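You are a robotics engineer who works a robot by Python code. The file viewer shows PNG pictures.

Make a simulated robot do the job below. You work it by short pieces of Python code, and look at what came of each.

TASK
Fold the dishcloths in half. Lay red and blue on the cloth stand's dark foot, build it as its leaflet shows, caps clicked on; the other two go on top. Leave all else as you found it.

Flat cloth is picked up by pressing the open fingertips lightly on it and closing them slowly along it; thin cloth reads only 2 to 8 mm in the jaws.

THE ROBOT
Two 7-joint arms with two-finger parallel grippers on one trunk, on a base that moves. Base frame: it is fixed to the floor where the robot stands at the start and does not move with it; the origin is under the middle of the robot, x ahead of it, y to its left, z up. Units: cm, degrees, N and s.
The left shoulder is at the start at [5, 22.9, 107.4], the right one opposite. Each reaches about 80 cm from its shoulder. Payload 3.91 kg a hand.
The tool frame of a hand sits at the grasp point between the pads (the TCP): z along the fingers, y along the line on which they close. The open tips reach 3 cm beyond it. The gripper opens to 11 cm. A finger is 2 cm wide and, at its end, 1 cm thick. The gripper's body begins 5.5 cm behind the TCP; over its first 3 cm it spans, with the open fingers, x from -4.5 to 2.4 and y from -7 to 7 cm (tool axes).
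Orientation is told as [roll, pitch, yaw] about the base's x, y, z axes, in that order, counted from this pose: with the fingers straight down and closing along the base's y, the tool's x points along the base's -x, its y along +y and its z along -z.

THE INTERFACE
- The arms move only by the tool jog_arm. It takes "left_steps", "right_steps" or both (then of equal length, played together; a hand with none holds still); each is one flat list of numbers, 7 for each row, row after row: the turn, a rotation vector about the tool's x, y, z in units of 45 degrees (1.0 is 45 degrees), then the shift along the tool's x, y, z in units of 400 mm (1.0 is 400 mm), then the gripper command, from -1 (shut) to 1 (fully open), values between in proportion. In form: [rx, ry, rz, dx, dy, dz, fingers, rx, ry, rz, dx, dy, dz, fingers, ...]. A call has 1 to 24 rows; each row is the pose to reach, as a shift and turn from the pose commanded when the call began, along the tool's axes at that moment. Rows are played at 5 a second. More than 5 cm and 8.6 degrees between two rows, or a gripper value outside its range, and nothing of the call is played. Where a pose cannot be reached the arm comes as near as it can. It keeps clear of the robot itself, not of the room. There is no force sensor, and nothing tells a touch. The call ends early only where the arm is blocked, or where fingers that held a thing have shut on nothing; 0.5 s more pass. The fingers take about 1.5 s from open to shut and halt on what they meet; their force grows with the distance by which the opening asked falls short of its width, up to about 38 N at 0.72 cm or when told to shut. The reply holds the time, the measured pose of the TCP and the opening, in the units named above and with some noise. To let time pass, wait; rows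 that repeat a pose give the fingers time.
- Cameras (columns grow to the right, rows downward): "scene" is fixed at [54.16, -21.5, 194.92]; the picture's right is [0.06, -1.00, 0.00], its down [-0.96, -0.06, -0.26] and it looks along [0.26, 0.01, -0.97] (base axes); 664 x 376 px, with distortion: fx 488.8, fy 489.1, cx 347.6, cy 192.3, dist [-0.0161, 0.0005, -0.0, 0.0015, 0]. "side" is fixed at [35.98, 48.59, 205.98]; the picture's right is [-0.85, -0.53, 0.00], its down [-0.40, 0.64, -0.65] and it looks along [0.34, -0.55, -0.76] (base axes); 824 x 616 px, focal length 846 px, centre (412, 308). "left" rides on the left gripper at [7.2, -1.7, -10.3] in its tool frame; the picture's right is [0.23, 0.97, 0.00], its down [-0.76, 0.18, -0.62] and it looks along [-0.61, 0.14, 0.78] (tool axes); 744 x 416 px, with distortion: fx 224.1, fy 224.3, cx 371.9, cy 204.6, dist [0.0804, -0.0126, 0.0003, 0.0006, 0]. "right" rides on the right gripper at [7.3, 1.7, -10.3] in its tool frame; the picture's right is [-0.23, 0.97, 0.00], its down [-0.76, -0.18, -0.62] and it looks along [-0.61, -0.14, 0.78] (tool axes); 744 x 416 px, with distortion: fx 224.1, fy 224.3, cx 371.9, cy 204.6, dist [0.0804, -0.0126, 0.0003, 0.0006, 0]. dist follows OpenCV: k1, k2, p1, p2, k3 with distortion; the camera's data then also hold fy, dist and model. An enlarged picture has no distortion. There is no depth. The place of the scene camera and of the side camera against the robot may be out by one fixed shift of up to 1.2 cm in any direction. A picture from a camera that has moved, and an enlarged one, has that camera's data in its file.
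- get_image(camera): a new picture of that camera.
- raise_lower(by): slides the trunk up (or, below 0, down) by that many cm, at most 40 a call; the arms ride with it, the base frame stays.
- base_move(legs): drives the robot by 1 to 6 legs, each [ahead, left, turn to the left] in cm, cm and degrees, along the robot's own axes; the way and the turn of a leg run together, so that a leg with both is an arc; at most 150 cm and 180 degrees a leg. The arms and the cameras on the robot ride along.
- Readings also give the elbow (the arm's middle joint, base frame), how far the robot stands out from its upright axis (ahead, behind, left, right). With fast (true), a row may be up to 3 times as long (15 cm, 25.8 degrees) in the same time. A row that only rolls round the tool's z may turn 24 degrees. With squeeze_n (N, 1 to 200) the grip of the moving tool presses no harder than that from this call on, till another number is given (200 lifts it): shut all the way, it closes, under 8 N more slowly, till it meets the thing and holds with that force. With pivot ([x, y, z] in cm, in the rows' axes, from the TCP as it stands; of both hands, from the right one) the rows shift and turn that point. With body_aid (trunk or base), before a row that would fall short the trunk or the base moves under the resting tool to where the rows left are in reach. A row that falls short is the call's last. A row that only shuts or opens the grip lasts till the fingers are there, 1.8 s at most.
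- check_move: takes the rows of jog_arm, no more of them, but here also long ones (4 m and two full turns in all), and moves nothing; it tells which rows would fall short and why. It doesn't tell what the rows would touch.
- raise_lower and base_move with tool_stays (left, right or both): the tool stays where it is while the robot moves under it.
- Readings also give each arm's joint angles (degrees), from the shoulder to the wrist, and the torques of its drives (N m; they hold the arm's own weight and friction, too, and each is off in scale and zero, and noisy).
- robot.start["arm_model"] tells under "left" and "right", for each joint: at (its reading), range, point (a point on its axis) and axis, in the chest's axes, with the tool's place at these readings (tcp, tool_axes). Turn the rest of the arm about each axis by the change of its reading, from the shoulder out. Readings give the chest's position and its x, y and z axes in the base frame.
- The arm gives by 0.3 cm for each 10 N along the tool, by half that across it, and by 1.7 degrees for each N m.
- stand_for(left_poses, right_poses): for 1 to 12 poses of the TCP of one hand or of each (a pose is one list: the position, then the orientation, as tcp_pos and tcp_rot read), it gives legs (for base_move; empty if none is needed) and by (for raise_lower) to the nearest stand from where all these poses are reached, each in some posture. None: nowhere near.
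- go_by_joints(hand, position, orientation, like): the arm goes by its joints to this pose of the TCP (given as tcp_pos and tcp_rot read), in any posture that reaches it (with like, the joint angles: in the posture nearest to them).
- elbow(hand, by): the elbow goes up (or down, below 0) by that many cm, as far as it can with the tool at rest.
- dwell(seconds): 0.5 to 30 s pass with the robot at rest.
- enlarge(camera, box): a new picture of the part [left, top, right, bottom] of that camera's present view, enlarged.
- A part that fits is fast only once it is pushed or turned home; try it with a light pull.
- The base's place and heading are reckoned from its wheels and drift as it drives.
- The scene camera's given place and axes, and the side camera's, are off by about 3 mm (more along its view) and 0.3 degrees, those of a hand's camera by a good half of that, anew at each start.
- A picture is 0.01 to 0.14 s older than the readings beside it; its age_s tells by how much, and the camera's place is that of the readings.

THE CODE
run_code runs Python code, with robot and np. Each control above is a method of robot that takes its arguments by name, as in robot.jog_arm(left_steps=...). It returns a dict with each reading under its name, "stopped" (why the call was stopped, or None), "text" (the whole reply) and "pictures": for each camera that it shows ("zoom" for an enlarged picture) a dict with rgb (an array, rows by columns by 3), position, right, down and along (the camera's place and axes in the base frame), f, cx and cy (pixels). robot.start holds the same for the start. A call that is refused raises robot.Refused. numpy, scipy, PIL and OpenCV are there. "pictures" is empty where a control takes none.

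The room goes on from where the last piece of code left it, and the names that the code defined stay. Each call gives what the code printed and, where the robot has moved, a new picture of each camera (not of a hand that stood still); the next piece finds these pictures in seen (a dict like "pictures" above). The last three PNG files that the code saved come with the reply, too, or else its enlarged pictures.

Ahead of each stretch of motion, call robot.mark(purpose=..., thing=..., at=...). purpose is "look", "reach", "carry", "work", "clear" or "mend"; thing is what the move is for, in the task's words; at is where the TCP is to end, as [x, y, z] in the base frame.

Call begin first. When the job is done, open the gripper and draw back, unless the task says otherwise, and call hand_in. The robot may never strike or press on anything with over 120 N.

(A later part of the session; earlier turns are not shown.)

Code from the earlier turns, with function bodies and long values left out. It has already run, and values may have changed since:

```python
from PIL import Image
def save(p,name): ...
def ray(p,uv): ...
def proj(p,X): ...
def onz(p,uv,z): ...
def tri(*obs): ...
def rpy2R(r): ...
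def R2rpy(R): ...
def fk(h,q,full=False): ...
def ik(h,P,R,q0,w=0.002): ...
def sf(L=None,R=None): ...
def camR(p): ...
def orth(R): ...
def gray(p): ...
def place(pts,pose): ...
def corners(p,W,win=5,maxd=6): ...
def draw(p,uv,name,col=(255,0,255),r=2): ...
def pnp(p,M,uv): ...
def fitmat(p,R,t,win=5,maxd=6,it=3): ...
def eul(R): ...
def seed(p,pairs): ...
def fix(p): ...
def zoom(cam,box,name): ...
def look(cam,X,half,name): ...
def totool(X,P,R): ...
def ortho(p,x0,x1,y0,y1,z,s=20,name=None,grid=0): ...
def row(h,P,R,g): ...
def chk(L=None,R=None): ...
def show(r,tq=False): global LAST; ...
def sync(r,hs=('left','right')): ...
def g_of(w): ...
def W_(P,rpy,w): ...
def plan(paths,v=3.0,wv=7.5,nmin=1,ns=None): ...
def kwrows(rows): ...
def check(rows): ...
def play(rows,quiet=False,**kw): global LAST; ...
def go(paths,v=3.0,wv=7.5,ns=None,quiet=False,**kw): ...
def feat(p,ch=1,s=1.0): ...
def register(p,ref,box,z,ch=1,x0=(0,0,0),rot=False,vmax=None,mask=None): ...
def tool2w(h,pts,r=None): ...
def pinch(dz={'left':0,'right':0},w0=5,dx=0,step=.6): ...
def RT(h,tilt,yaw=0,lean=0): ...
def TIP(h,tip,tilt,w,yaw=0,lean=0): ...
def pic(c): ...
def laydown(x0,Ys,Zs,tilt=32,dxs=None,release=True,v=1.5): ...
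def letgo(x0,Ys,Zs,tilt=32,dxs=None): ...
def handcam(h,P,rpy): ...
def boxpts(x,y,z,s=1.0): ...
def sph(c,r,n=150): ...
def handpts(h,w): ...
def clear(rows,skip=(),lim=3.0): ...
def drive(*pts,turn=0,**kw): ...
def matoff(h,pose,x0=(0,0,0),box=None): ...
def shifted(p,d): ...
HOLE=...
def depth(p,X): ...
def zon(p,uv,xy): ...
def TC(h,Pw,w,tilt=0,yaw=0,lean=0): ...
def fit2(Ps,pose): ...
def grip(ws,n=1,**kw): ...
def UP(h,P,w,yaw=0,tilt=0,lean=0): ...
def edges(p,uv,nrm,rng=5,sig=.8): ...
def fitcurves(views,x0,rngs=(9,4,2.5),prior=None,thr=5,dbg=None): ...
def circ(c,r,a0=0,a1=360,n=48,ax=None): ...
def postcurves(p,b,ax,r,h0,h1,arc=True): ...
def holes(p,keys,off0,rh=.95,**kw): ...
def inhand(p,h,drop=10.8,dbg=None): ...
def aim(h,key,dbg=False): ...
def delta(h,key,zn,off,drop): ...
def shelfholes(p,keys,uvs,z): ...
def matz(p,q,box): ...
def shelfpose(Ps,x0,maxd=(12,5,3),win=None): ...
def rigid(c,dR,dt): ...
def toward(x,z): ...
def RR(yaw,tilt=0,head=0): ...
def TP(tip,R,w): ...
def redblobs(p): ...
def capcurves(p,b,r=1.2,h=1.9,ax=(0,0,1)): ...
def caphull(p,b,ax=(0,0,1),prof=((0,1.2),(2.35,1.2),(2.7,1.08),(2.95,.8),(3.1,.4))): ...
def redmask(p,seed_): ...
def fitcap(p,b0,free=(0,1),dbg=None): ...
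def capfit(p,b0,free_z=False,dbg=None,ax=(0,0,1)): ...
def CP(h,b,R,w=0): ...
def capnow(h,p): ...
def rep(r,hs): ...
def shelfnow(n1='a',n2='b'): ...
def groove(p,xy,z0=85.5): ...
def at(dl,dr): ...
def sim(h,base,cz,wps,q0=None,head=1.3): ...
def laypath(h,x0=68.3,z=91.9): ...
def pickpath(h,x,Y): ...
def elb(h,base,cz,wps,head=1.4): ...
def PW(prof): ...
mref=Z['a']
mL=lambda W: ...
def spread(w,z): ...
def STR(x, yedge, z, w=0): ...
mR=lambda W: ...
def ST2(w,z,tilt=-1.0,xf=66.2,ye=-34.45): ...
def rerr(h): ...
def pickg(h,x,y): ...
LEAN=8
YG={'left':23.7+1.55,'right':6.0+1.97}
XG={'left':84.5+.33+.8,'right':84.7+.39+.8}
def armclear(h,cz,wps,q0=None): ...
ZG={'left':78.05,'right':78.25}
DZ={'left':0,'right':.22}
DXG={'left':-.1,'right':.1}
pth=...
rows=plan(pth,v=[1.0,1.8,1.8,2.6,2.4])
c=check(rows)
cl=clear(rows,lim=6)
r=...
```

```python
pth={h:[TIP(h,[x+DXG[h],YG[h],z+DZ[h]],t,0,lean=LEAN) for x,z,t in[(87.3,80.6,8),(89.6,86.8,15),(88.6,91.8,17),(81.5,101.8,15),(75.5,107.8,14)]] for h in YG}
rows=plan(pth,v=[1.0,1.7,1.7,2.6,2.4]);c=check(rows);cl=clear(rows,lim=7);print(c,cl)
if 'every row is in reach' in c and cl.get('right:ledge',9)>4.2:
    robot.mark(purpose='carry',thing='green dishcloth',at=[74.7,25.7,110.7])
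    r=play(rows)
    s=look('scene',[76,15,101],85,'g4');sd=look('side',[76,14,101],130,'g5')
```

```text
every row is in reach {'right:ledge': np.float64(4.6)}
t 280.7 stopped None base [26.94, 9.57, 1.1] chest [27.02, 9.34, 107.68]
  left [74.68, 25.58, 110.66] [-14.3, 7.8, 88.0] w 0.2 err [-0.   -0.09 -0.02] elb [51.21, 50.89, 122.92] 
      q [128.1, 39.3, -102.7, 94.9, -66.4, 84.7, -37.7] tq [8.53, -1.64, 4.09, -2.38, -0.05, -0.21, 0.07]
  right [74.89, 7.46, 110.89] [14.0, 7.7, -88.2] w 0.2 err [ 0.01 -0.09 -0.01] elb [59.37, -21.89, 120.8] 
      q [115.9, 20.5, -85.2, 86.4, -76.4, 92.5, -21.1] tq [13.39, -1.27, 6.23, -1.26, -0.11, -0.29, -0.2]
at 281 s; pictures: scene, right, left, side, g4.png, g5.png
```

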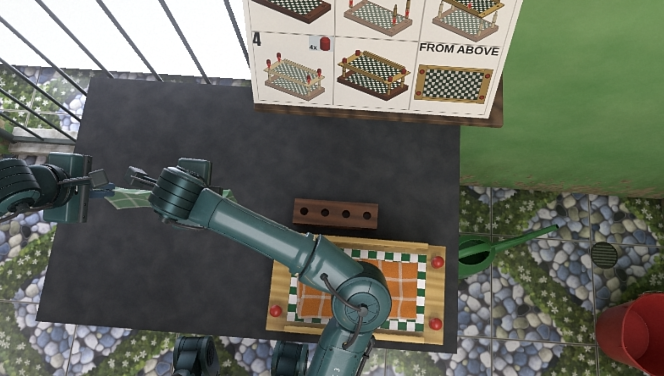

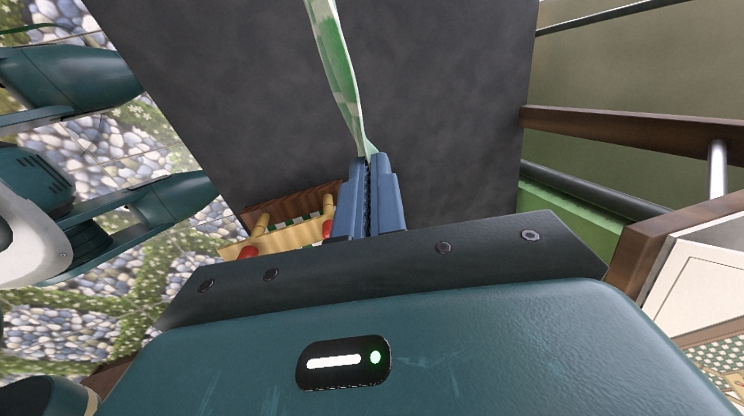

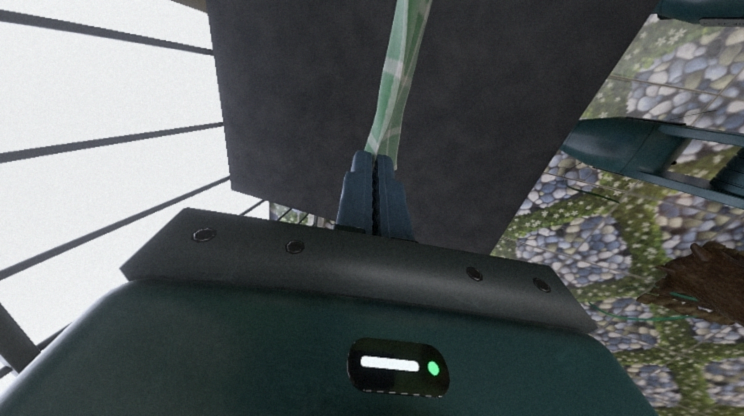

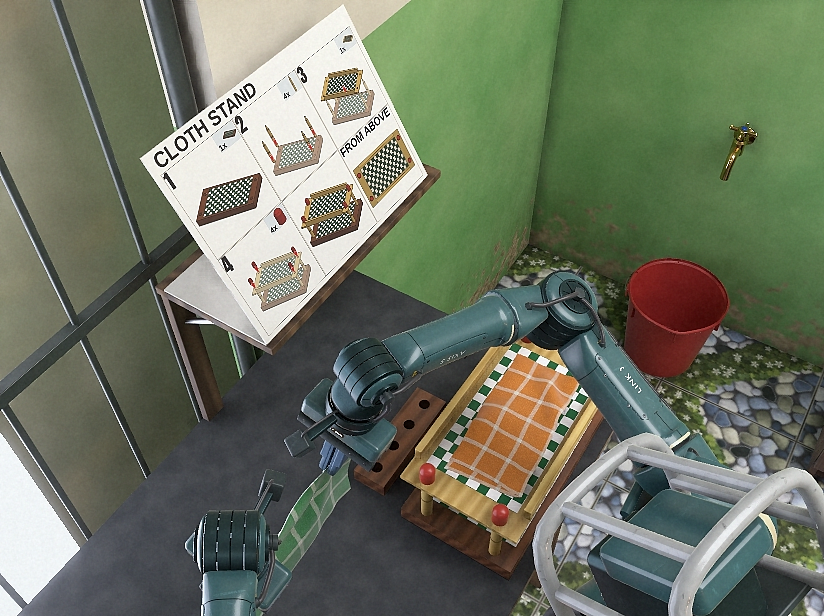

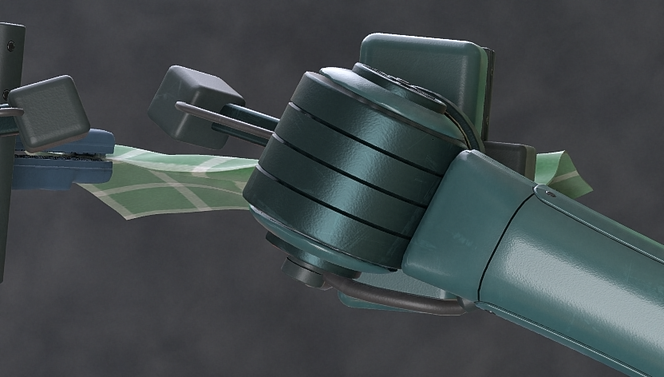

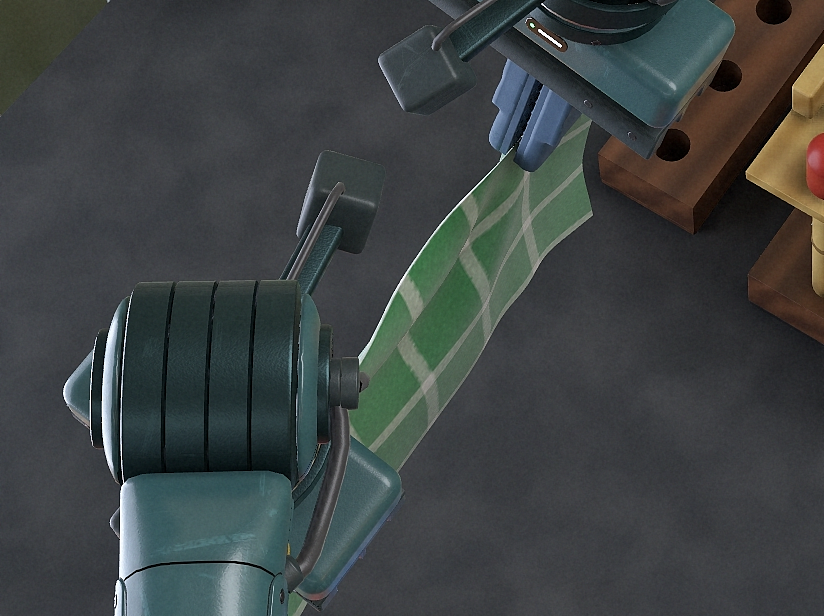

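```python
X,res=tri((s,(593,190)),(sd,(592,214)));print(X,res,[onz(s,(127,219),z).round(1) for z in(96.5,97.5)])
oref2=look('scene',[62,-23,92],95,'oref')
if X[2]>95.5:
    robot.mark(purpose='carry',thing='green dishcloth',at=[67.3,-3.4,110.7])
    r=drive((19.5,-19.5))
    s=look('scene',[66,-14,99],95,'g4');sd=look('side',[66,-12,99],130,'g5')
    pr=pic('right');pl=pic('left')
    ortho(pr,52,72,-41,-15,91.6,30,'o1.png',grid=1)
```

```text
[76.5   2.7  96.14] [1.31, 1.31] [array([74.6, 27.5, 96.5]), array([74.4, 27. , 97.5])]
t 285.7 stopped None base [19.63, -18.32, 1.9] chest [19.91, -18.43, 107.68]
  left [67.37, -1.53, 110.64] [-14.3, 7.9, 88.7] w 0.2 err [0. 0. 0.] elb [43.61, 23.51, 122.89] 
      q [128.1, 39.4, -102.7, 94.9, -66.4, 84.7, -37.7] tq [8.58, -1.81, 3.94, -2.54, 0.02, -0.18, 0.07]
  right [67.8, -19.73, 110.86] [14.0, 7.7, -87.5] w 0.2 err [0. 0. 0.] elb [52.62, -49.29, 120.8] 
      q [115.8, 20.5, -85.3, 86.4, -76.5, 92.4, -21.2] tq [13.89, -1.23, 6.45, -1.19, -0.07, -0.21, -0.17]
at 286 s; pictures: scene, right, left, side, g4.png, g5.png, o1.png
```

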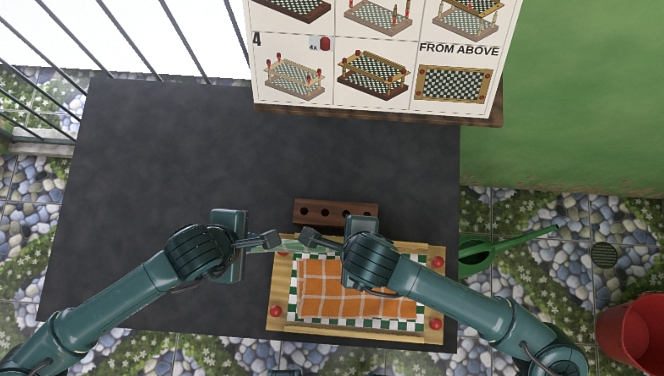

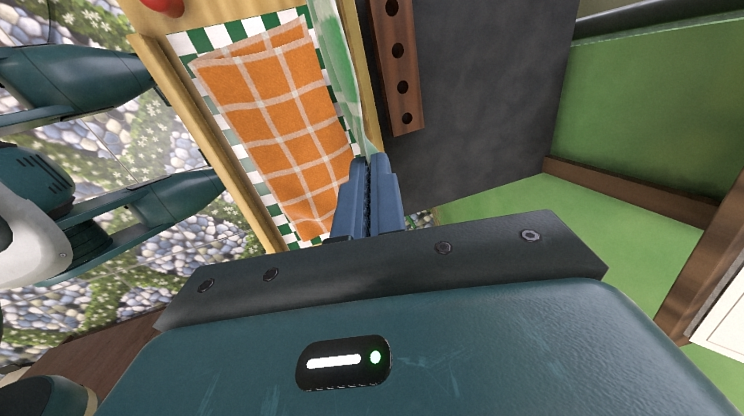

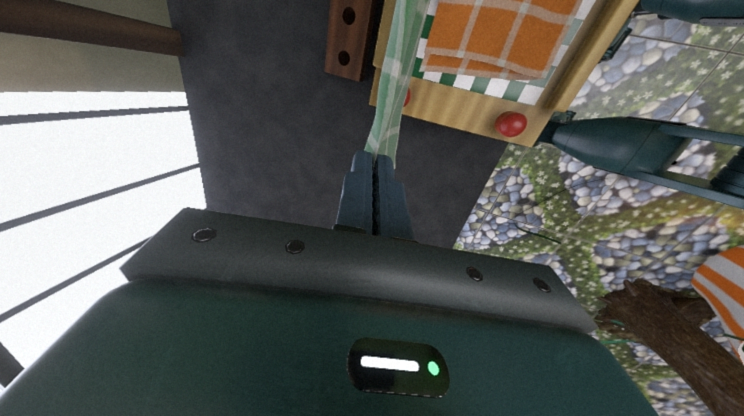

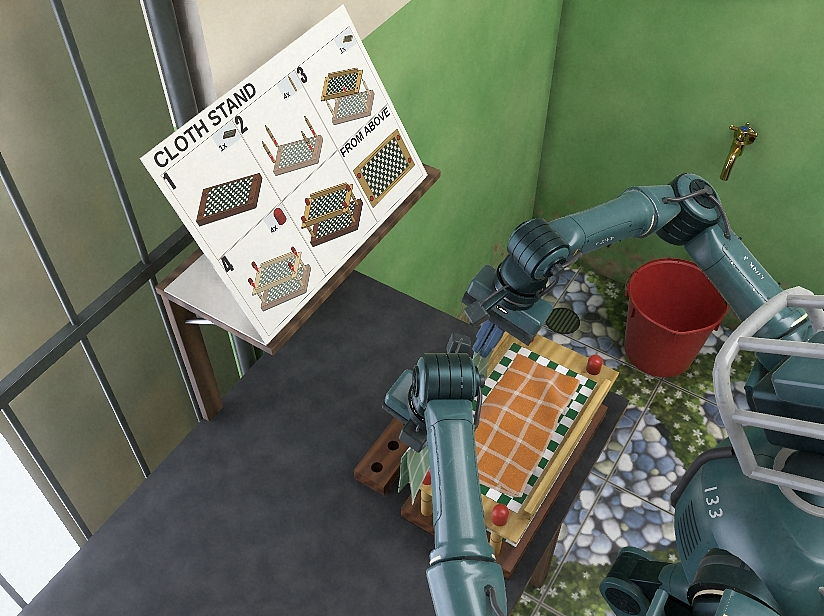

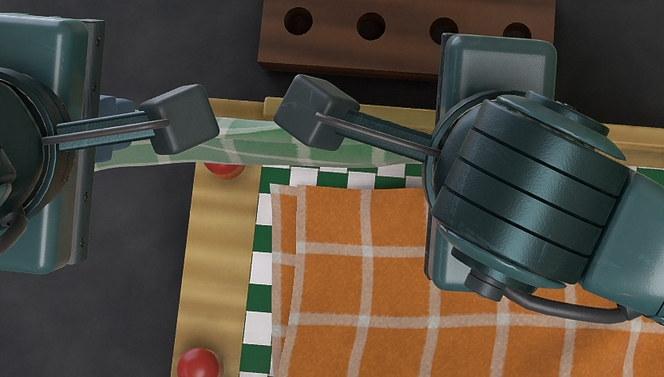

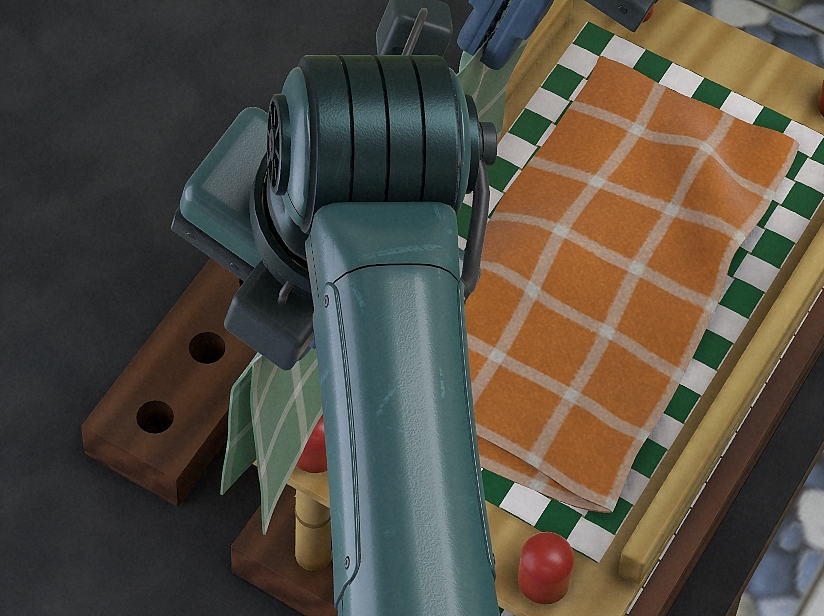

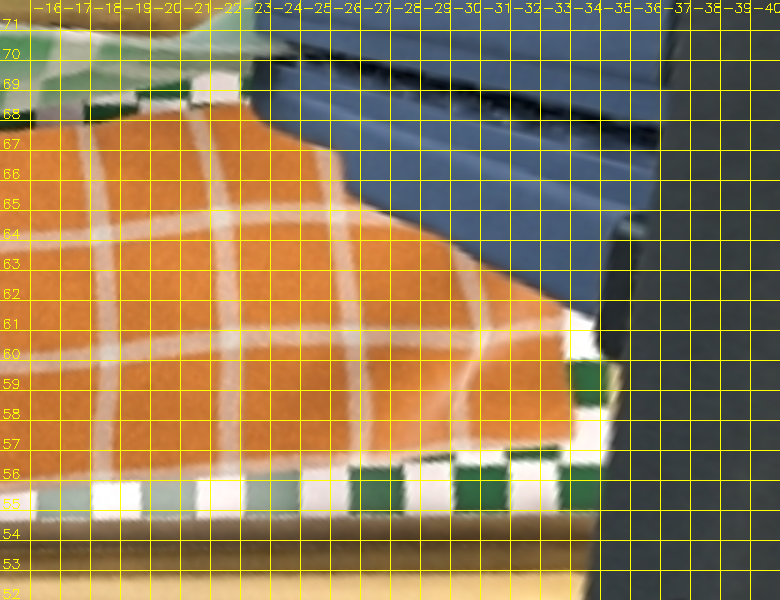

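```python
s2=look('scene',[62,-23,92],95,'oref')
print('R',register(pr,s2,(53,66,-23,-7.5),91.7,2,x0=(.8,2.0,0)))
print('R near strip',register(pr,mref,(52.8,55.0,-36,-9),91.53,0,x0=(1.0,2.0,0)))
print('L',register(pl,s2,(53,66,-17,-7.5),91.7,2,x0=(.6,1.6,0)))
ortho(s2,52,74,-40,-6,91.8,25,'o3.png',grid=2)
print([onz(sd,(265,533),z).round(1) for z in(95.5,96.3,97)],[onz(sd,(221,494),z).round(1) for z in(95.5,96.3,97)])
```

```text
R (array([ 0.57,  1.45, -0.28,  0.  ,  0.  ,  0.  ]), 0.54125141062519)
R near strip (array([ 0.92,  1.32, -0.11,  0.  ,  0.  ,  0.  ]), 0.8940460741547536)
L (array([0.9 , 1.1 , 0.26, 0.  , 0.  , 0.  ]), 0.5265257147471326)
[array([66.8, -0.2, 95.5]), array([66.5,  0.1, 96.3]), array([66.3,  0.4, 97. ])] [array([69.5, -0.8, 95.5]), array([69.2, -0.5, 96.3]), array([69. , -0.1, 97. ])]
at 286 s; pictures: oref.png, o3.png
```

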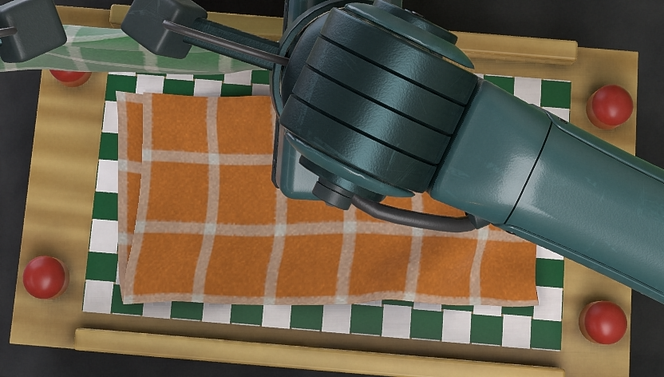

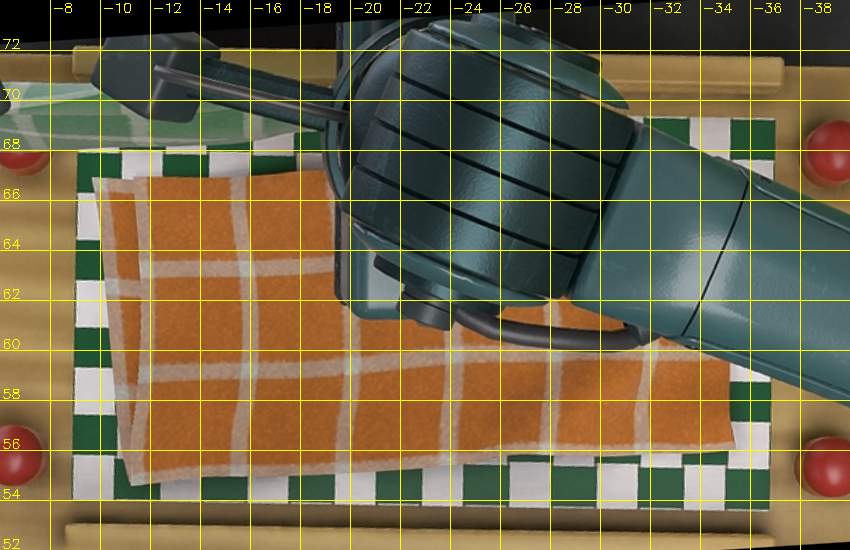

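```python
ortho(pr,50,72,-38,-3,91.53,28,'o1.png',grid=1);ortho(pl,50,72,-18,-1,91.53,28,'o2.png',grid=1)
c=np.array([61.66,-22.93]);a=np.radians(-.87);Rm=np.array([[np.cos(a),-np.sin(a)],[np.sin(a),np.cos(a)]])
print([(c+Rm@[sx*7.875,sy*14]).round(2) for sx in(-1,1) for sy in(1,-1)])
```

```text
[array([54.  , -8.81]), array([ 53.57, -36.81]), array([69.75, -9.05]), array([ 69.32, -37.05])]
at 286 s; pictures: o1.png, o2.png
```

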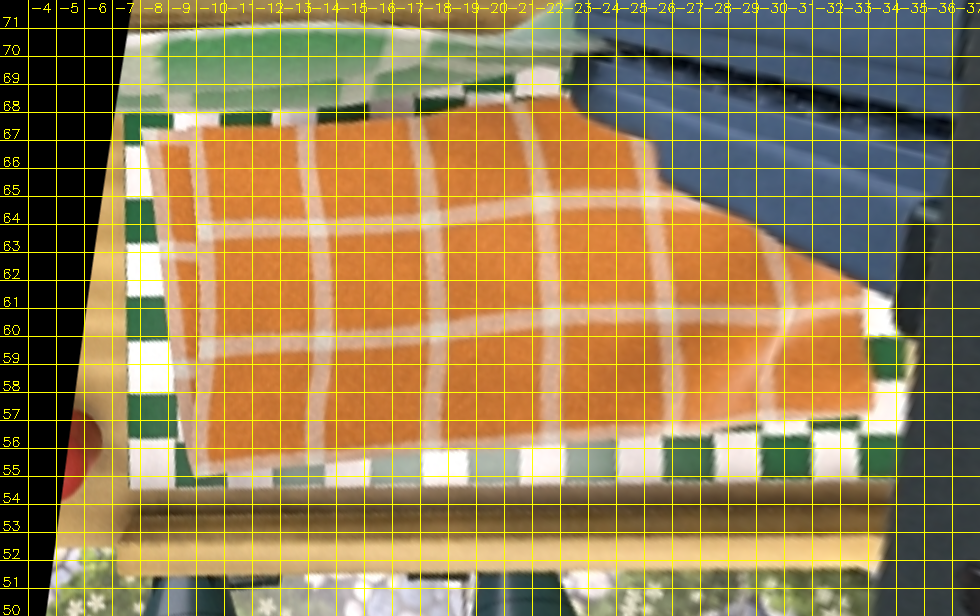

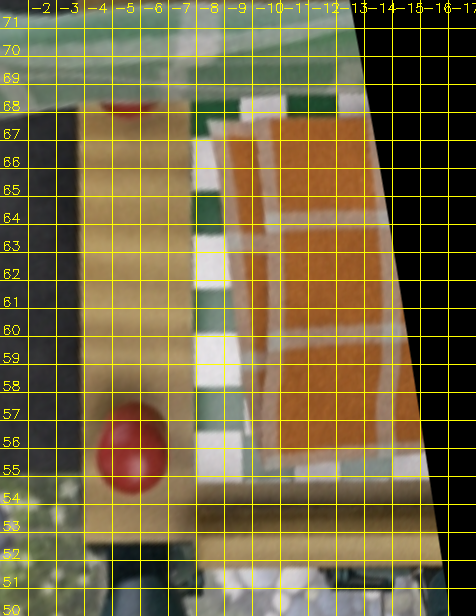

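```python
YS={'left':-12.3,'right':-29.58};ZS={'left':91.6,'right':91.8};DX={'left':.85,'right':1.4}
def PG(prof): return {h:[TIP(h,[p[0]+DX[h],YS[h]+(p[4] if len(p)>4 else 0),ZS[h]+p[1]],p[2],p[3],lean=LEAN) for p in prof] for h in YS}
down=PG([(67.0,15.7,12,0,1.0),(67.1,13.6,9,0),(68.5,12.0,7,0)])
rows=plan(down,v=[2.4,1.2,.8]);c=check(rows);print(c,clear(rows))
if 'every row is in reach' in c:
    robot.mark(purpose='carry',thing='green dishcloth',at=[69.0,-11.9,106.5])
    r=play(rows)
    s=look('scene',[64,-23,95],95,'g4');sd=look('side',[66,-20,96],130,'g5');ortho(s,52,74,-40,-6,92.3,25,'o1.png',grid=2)
```

```text
every row is in reach {}
t 288.6 stopped None base [19.63, -18.35, 1.9] chest [19.88, -18.48, 107.62]
  left [68.93, -11.92, 106.51] [-6.9, 8.1, 88.9] w 0.2 err [-0.06 -0.04 -0.04] elb [49.31, 15.1, 122.51] 
      q [121.2, 21.7, -102.3, 83.7, -62.8, 82.7, -32.8] tq [9.65, 0.03, 3.81, -2.25, 0.06, -0.14, 0.1]
  right [69.5, -30.07, 106.72] [7.2, 8.2, -88.8] w 0.2 err [-0.04 -0.07 -0.03] elb [50.98, -56.59, 116.83] 
      q [109.9, 35.3, -85.6, 90.1, -75.1, 94.9, -31.4] tq [14.15, -1.78, 6.76, -0.38, 0.0, -0.33, -0.08]
at 289 s; pictures: scene, right, left, side, g4.png, g5.png, o1.png
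```

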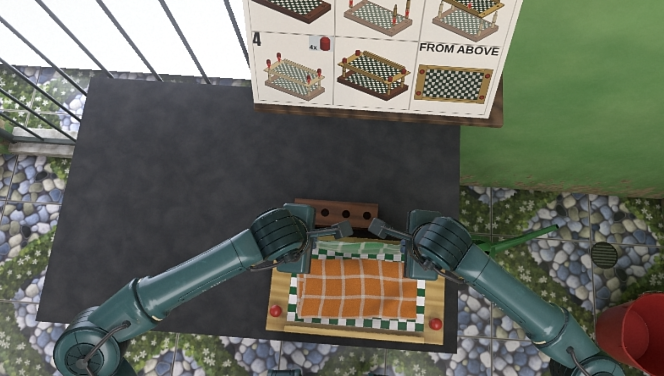

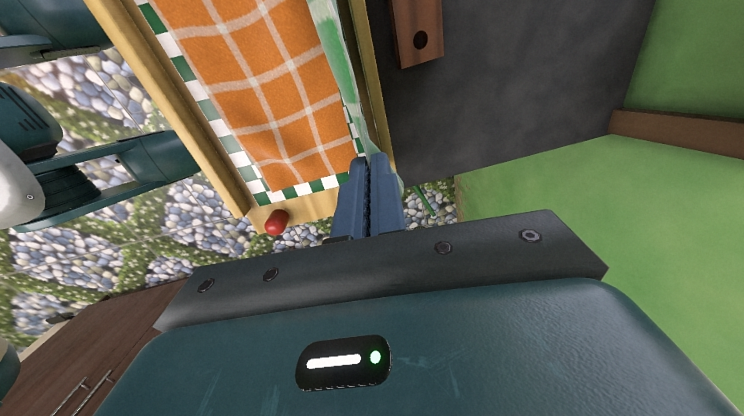

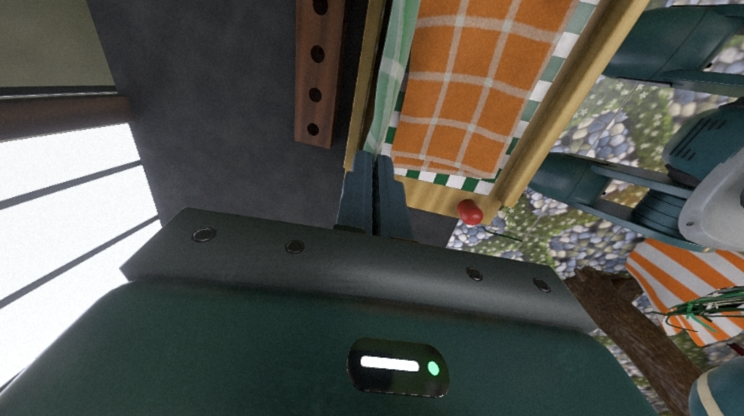

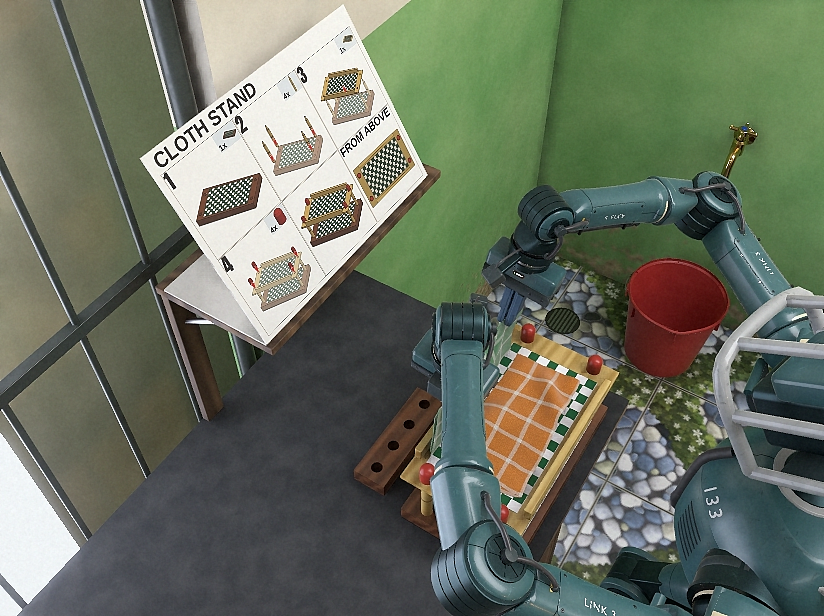

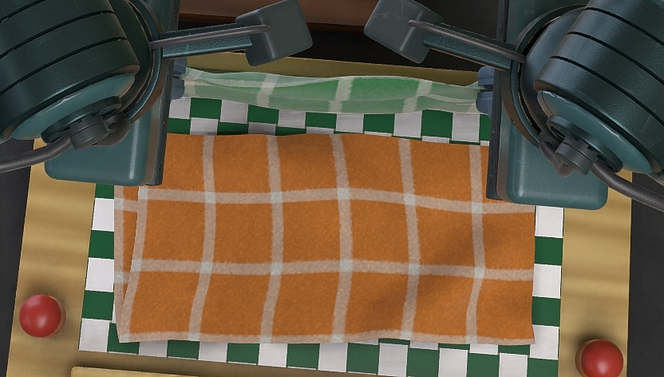

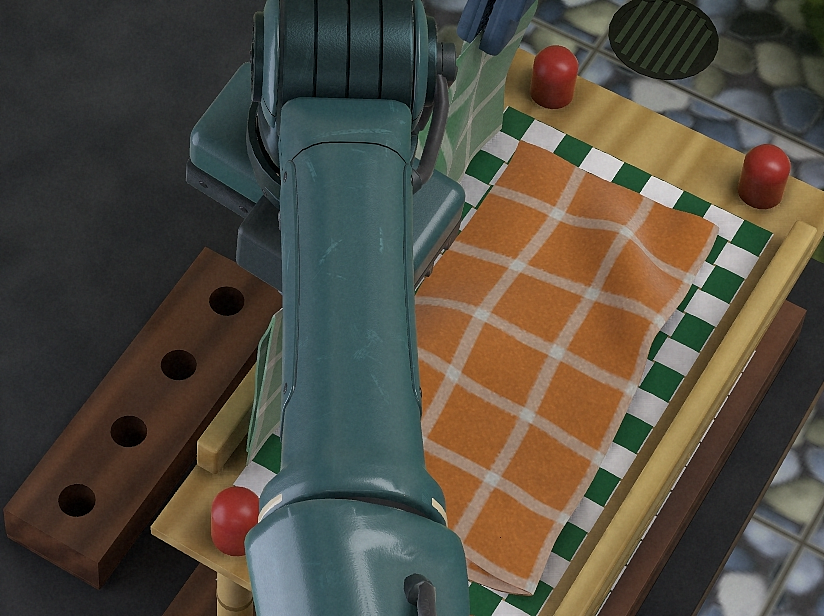

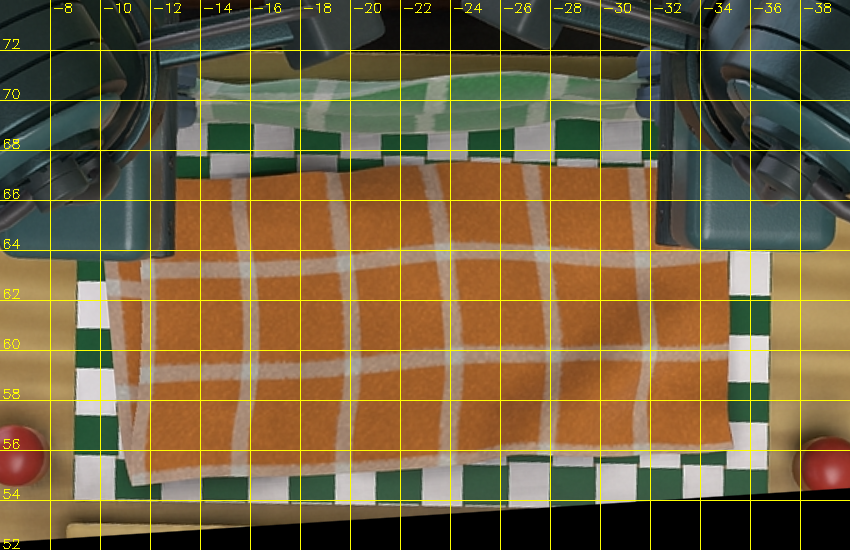

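```python
robot.mark(purpose='carry',thing='green dishcloth',at=[57.7,-11.9,96.1])
lay=PG([(68.1,10.8,7,0),(65.8,8.7,9,0),(62.9,5.8,13,0),(60.2,3.2,17,0),(58.0,1.65,20,0)])
r=go(lay,v=[.8,1.5,1.6,1.6,1.3])
s=look('scene',[62,-23,93],95,'g4');sd=look('side',[62,-20,93],130,'g5')
```

```text
t 292.1 stopped None base [19.63, -18.35, 1.9] chest [19.9, -18.48, 107.58]
  left [57.83, -11.88, 96.02] [-20.3, 7.5, 87.3] w 0.2 err [-0.    0.   -0.02] elb [47.21, 19.2, 122.41] 
      q [123.7, 29.9, -110.9, 126.2, -88.9, 63.3, 2.3] tq [7.59, -1.07, 3.69, -2.35, -0.16, 0.05, 0.05]
  right [58.39, -29.98, 96.25] [20.1, 7.6, -87.1] w 0.2 err [0.01 0.02 0.01] elb [47.71, -62.39, 113.1] 
      q [104.7, 48.6, -91.3, 132.2, -95.5, 81.0, -4.7] tq [10.08, -1.63, 6.07, -0.71, -0.19, -0.25, -0.2]
at 292 s; pictures: scene, right, left, side, g4.png, g5.png
```

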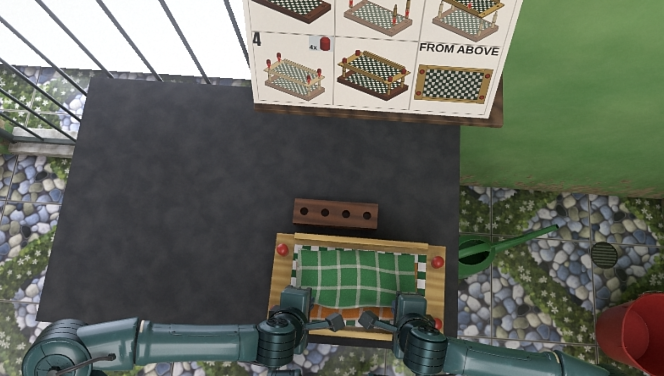

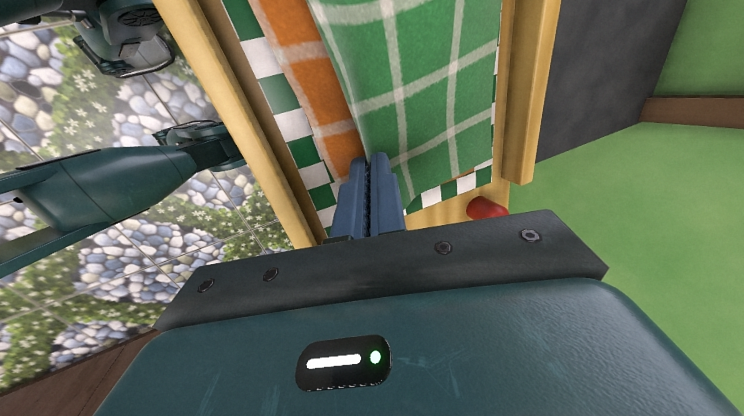

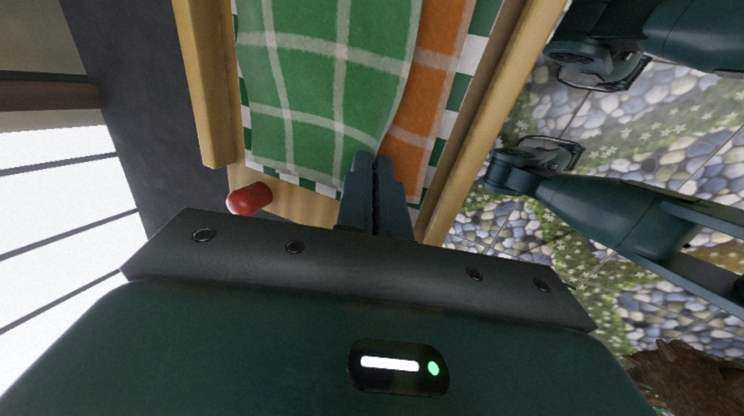

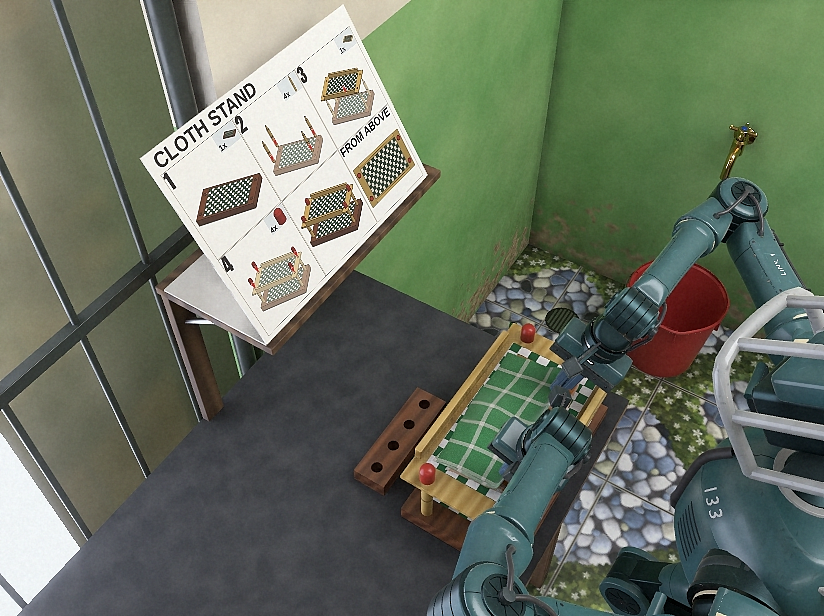

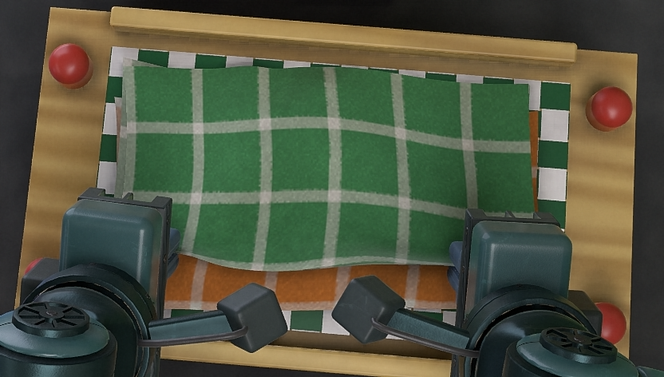

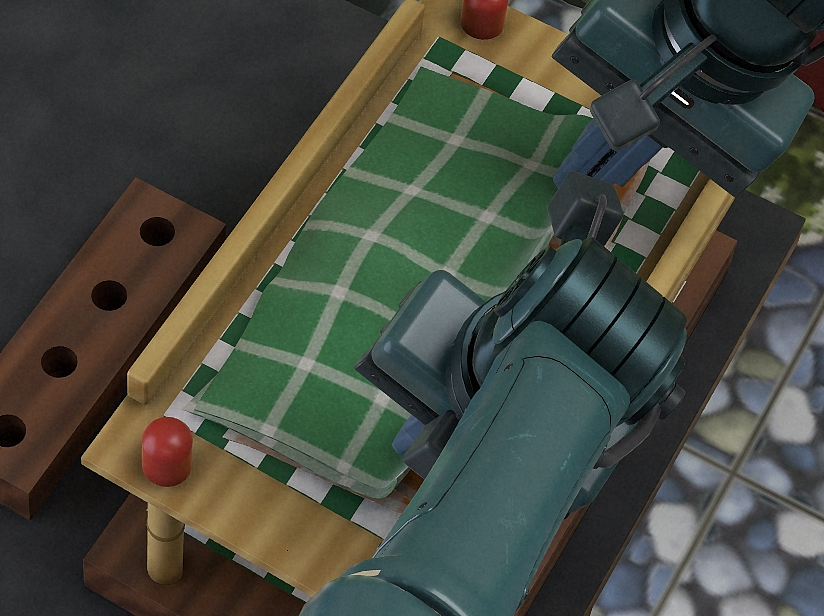

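```python
robot.mark(purpose='clear',thing='green dishcloth',at=[56.3,-11.9,100.0])
rel=PG([(57.4,1.95,20,2.2),(56.4,5.6,15,3.6)])
rows=plan(rel,ns=[3,3]);print(clear(rows,skip=('top',)))
r=go(rel,ns=[3,3])
s=look('scene',[62,-23,93],95,'g4');sd=look('side',[62,-20,93],130,'g5')
```

```text
{'left:railN': np.float64(1.6), 'right:railN': np.float64(2.1)}
t 293.9 stopped None base [19.63, -18.35, 1.9] chest [19.89, -18.48, 107.77]
  left [56.38, -11.93, 100.09] [-15.3, 7.6, 87.9] w 3.56 err [-0.1  -0.05  0.02] elb [45.91, 19.7, 123.89] 
      q [127.1, 31.1, -106.2, 123.5, -75.9, 67.9, -4.0] tq [7.8, -0.87, 3.48, -2.67, -0.18, -0.05, 0.08]
  right [56.99, -30.1, 100.28] [15.1, 7.9, -87.8] w 3.56 err [-0.04 -0.1   0.01] elb [47.2, -62.31, 115.3] 
      q [109.8, 48.3, -87.8, 129.3, -82.9, 84.8, -7.0] tq [9.64, -2.87, 5.98, -0.74, -0.19, -0.25, -0.14]
at 294 s; pictures: scene, right, left, side, g4.png, g5.png
```

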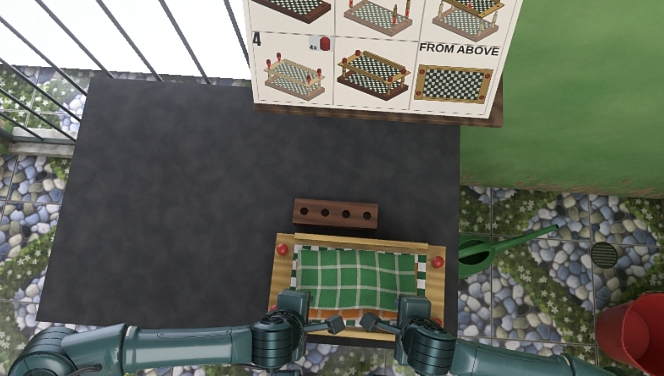

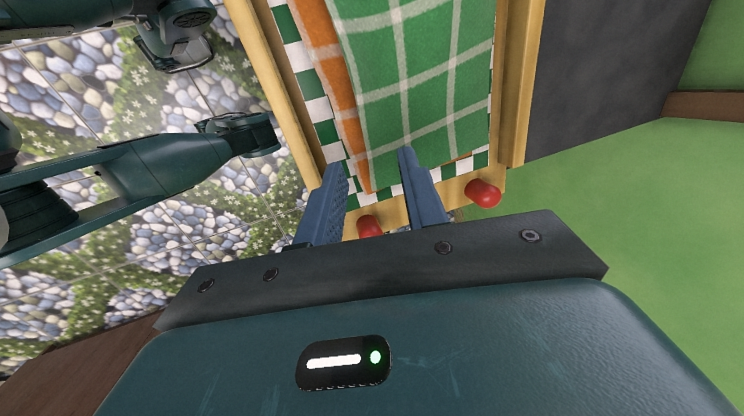

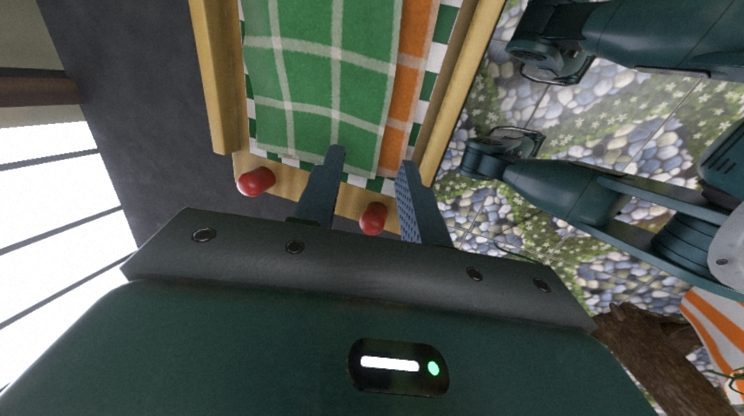

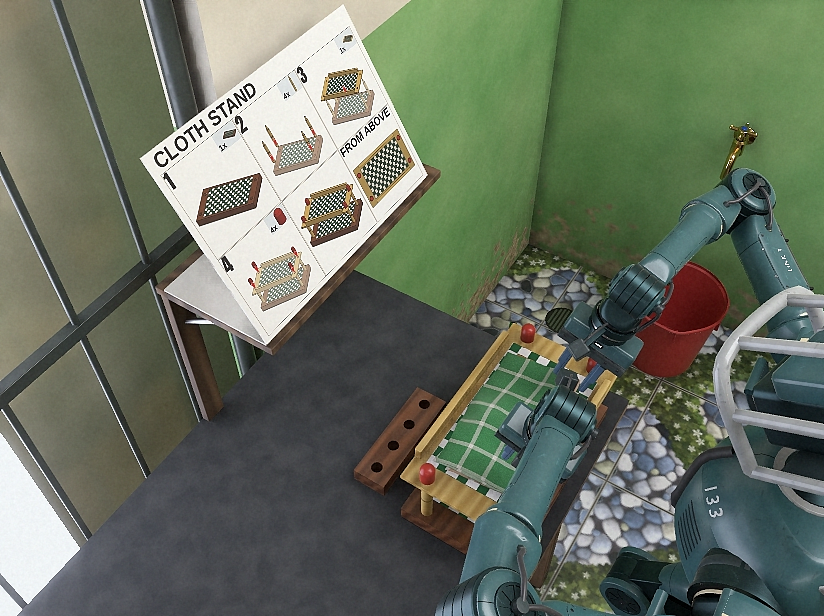

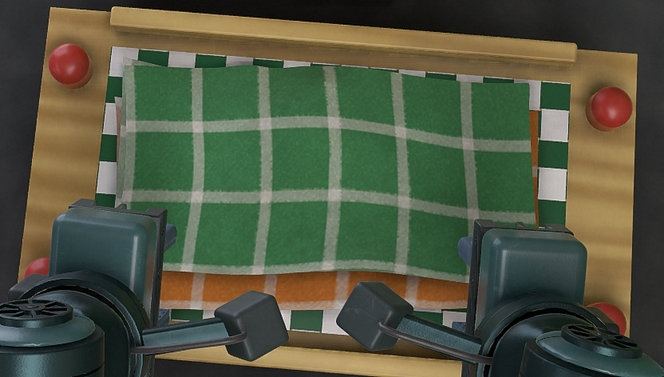

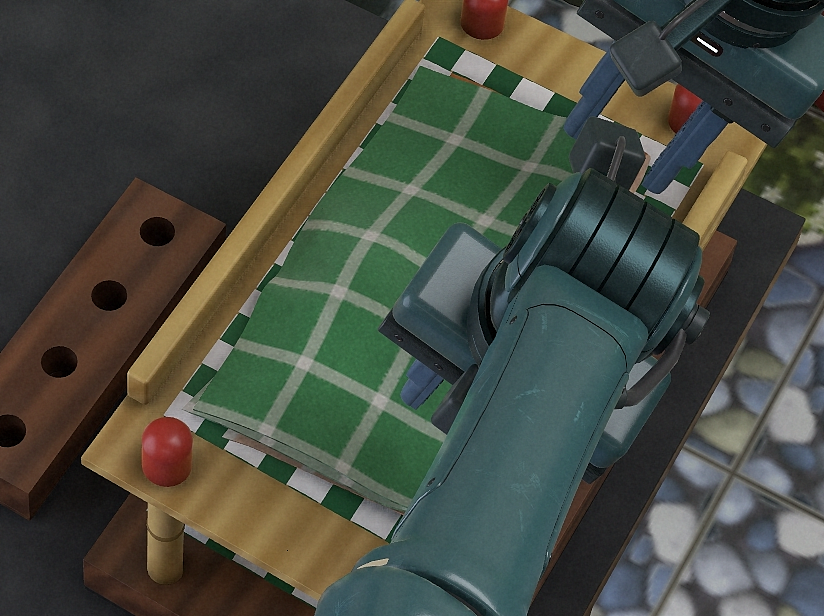

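```python
pth={'left':[TIP('left',[55.5,-8,103],15,6,lean=6),TIP('left',[52,6,106],15,9,lean=0)],'right':[TIP('right',[56,-34,103],15,6,lean=6),TIP('right',[52,-47,106],15,9,lean=0)]}
rows=plan(pth,v=3.0);c=check(rows);print(c,clear(rows))
if 'every row is in reach' in c:
    robot.mark(purpose='clear',thing='cloth stand',at=[51.2,6,108.9])
    r=play(rows)
    s=look('scene',[62,-23,93],105,'g4');sd=look('side',[62,-20,88],150,'g5')
```

```text
every row is in reach {}
t 296.6 stopped None base [19.63, -18.35, 1.9] chest [19.88, -18.48, 107.69]
  left [51.18, 5.95, 108.98] [-14.8, 0.0, 90.0] w 9.01 err [-0.04 -0.05  0.08] elb [33.11, 31.8, 119.49] 
      q [141.4, 63.8, -101.2, 129.4, -63.6, 96.3, -26.2] tq [5.41, -4.76, 3.14, -3.33, -0.05, 0.07, 0.03]
  right [51.22, -47.04, 108.92] [14.9, 0.2, -89.9] w 9.01 err [-0.   -0.04  0.02] elb [34.29, -70.6, 112.79] 
      q [120.9, 76.3, -76.0, 130.7, -67.0, 109.6, -29.4] tq [5.76, -5.54, 5.0, -1.45, -0.09, -0.19, -0.13]
at 297 s; pictures: scene, right, left, side, g4.png, g5.png
```

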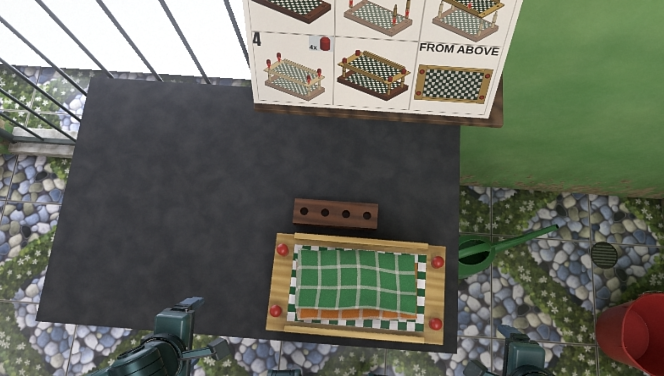

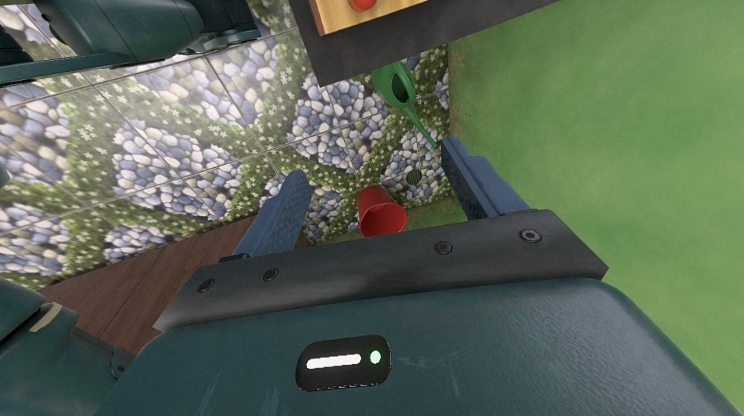

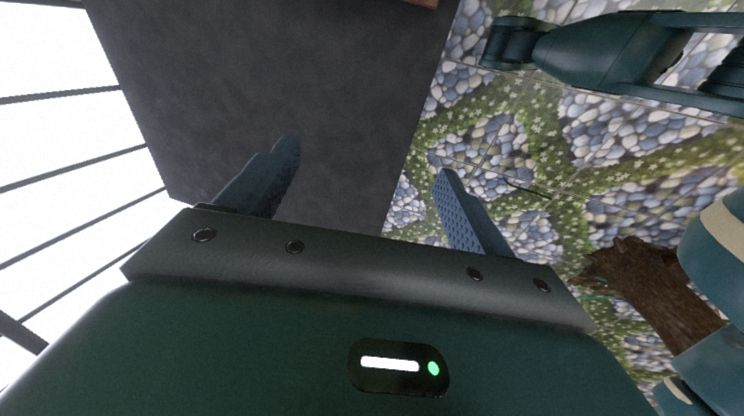

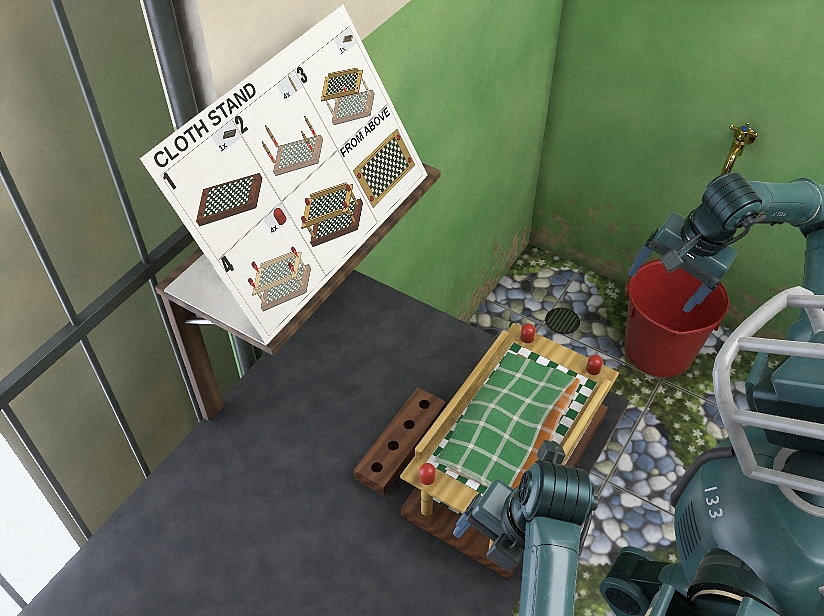

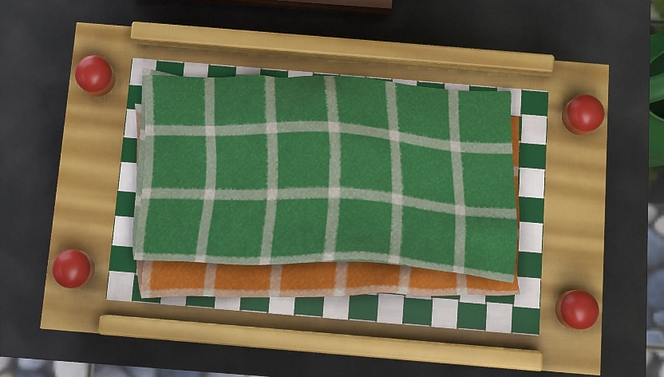

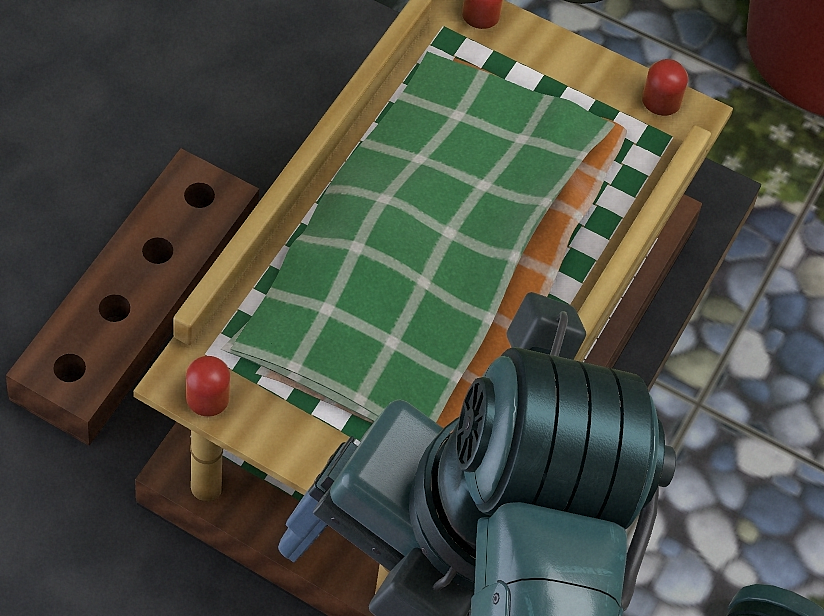

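```python
for k in HOLE:
    try:
        b0=np.r_[HOLE[k][:2],91.45];p=look('side',b0+[0,0,1.5],22,'ck');print(k,capfit(p,b0,free_z=False))
    except Exception as e: print(k,e)
lf=zoom('side',[130,0,470,354],'leaf')
a0=np.asarray(robot.start['pictures']['scene']['rgb']);a1=np.asarray(pic('scene')['rgb']);Image.fromarray(np.hstack([a0,a1]).astype(np.uint8)).save('o1.png')
b0=np.asarray(robot.start['pictures']['side']['rgb']);b1=np.asarray(pic('side')['rgb']);Image.fromarray(np.hstack([b0,b1]).astype(np.uint8)).save('o2.png')
print({k:HOLE[k][:2].round(2) for k in HOLE})
```

```text
FL (array([68.16, -6.95, 91.45]), 0.4435690863202024)
NL (array([55.8 , -6.76, 91.45]), 6.83430891164718e-06)
FR (array([ 67.68, -39.17,  91.45]), 0.6018529927394206)
NR (array([ 55.29, -38.97,  91.45]), 0.6701409871621523)
{'FL': array([68.13, -6.93]), 'NL': array([55.73, -6.77]), 'FR': array([ 67.67, -39.12]), 'NR': array([ 55.27, -38.96])}
at 297 s; pictures: leaf.png, o1.png, o2.png
```

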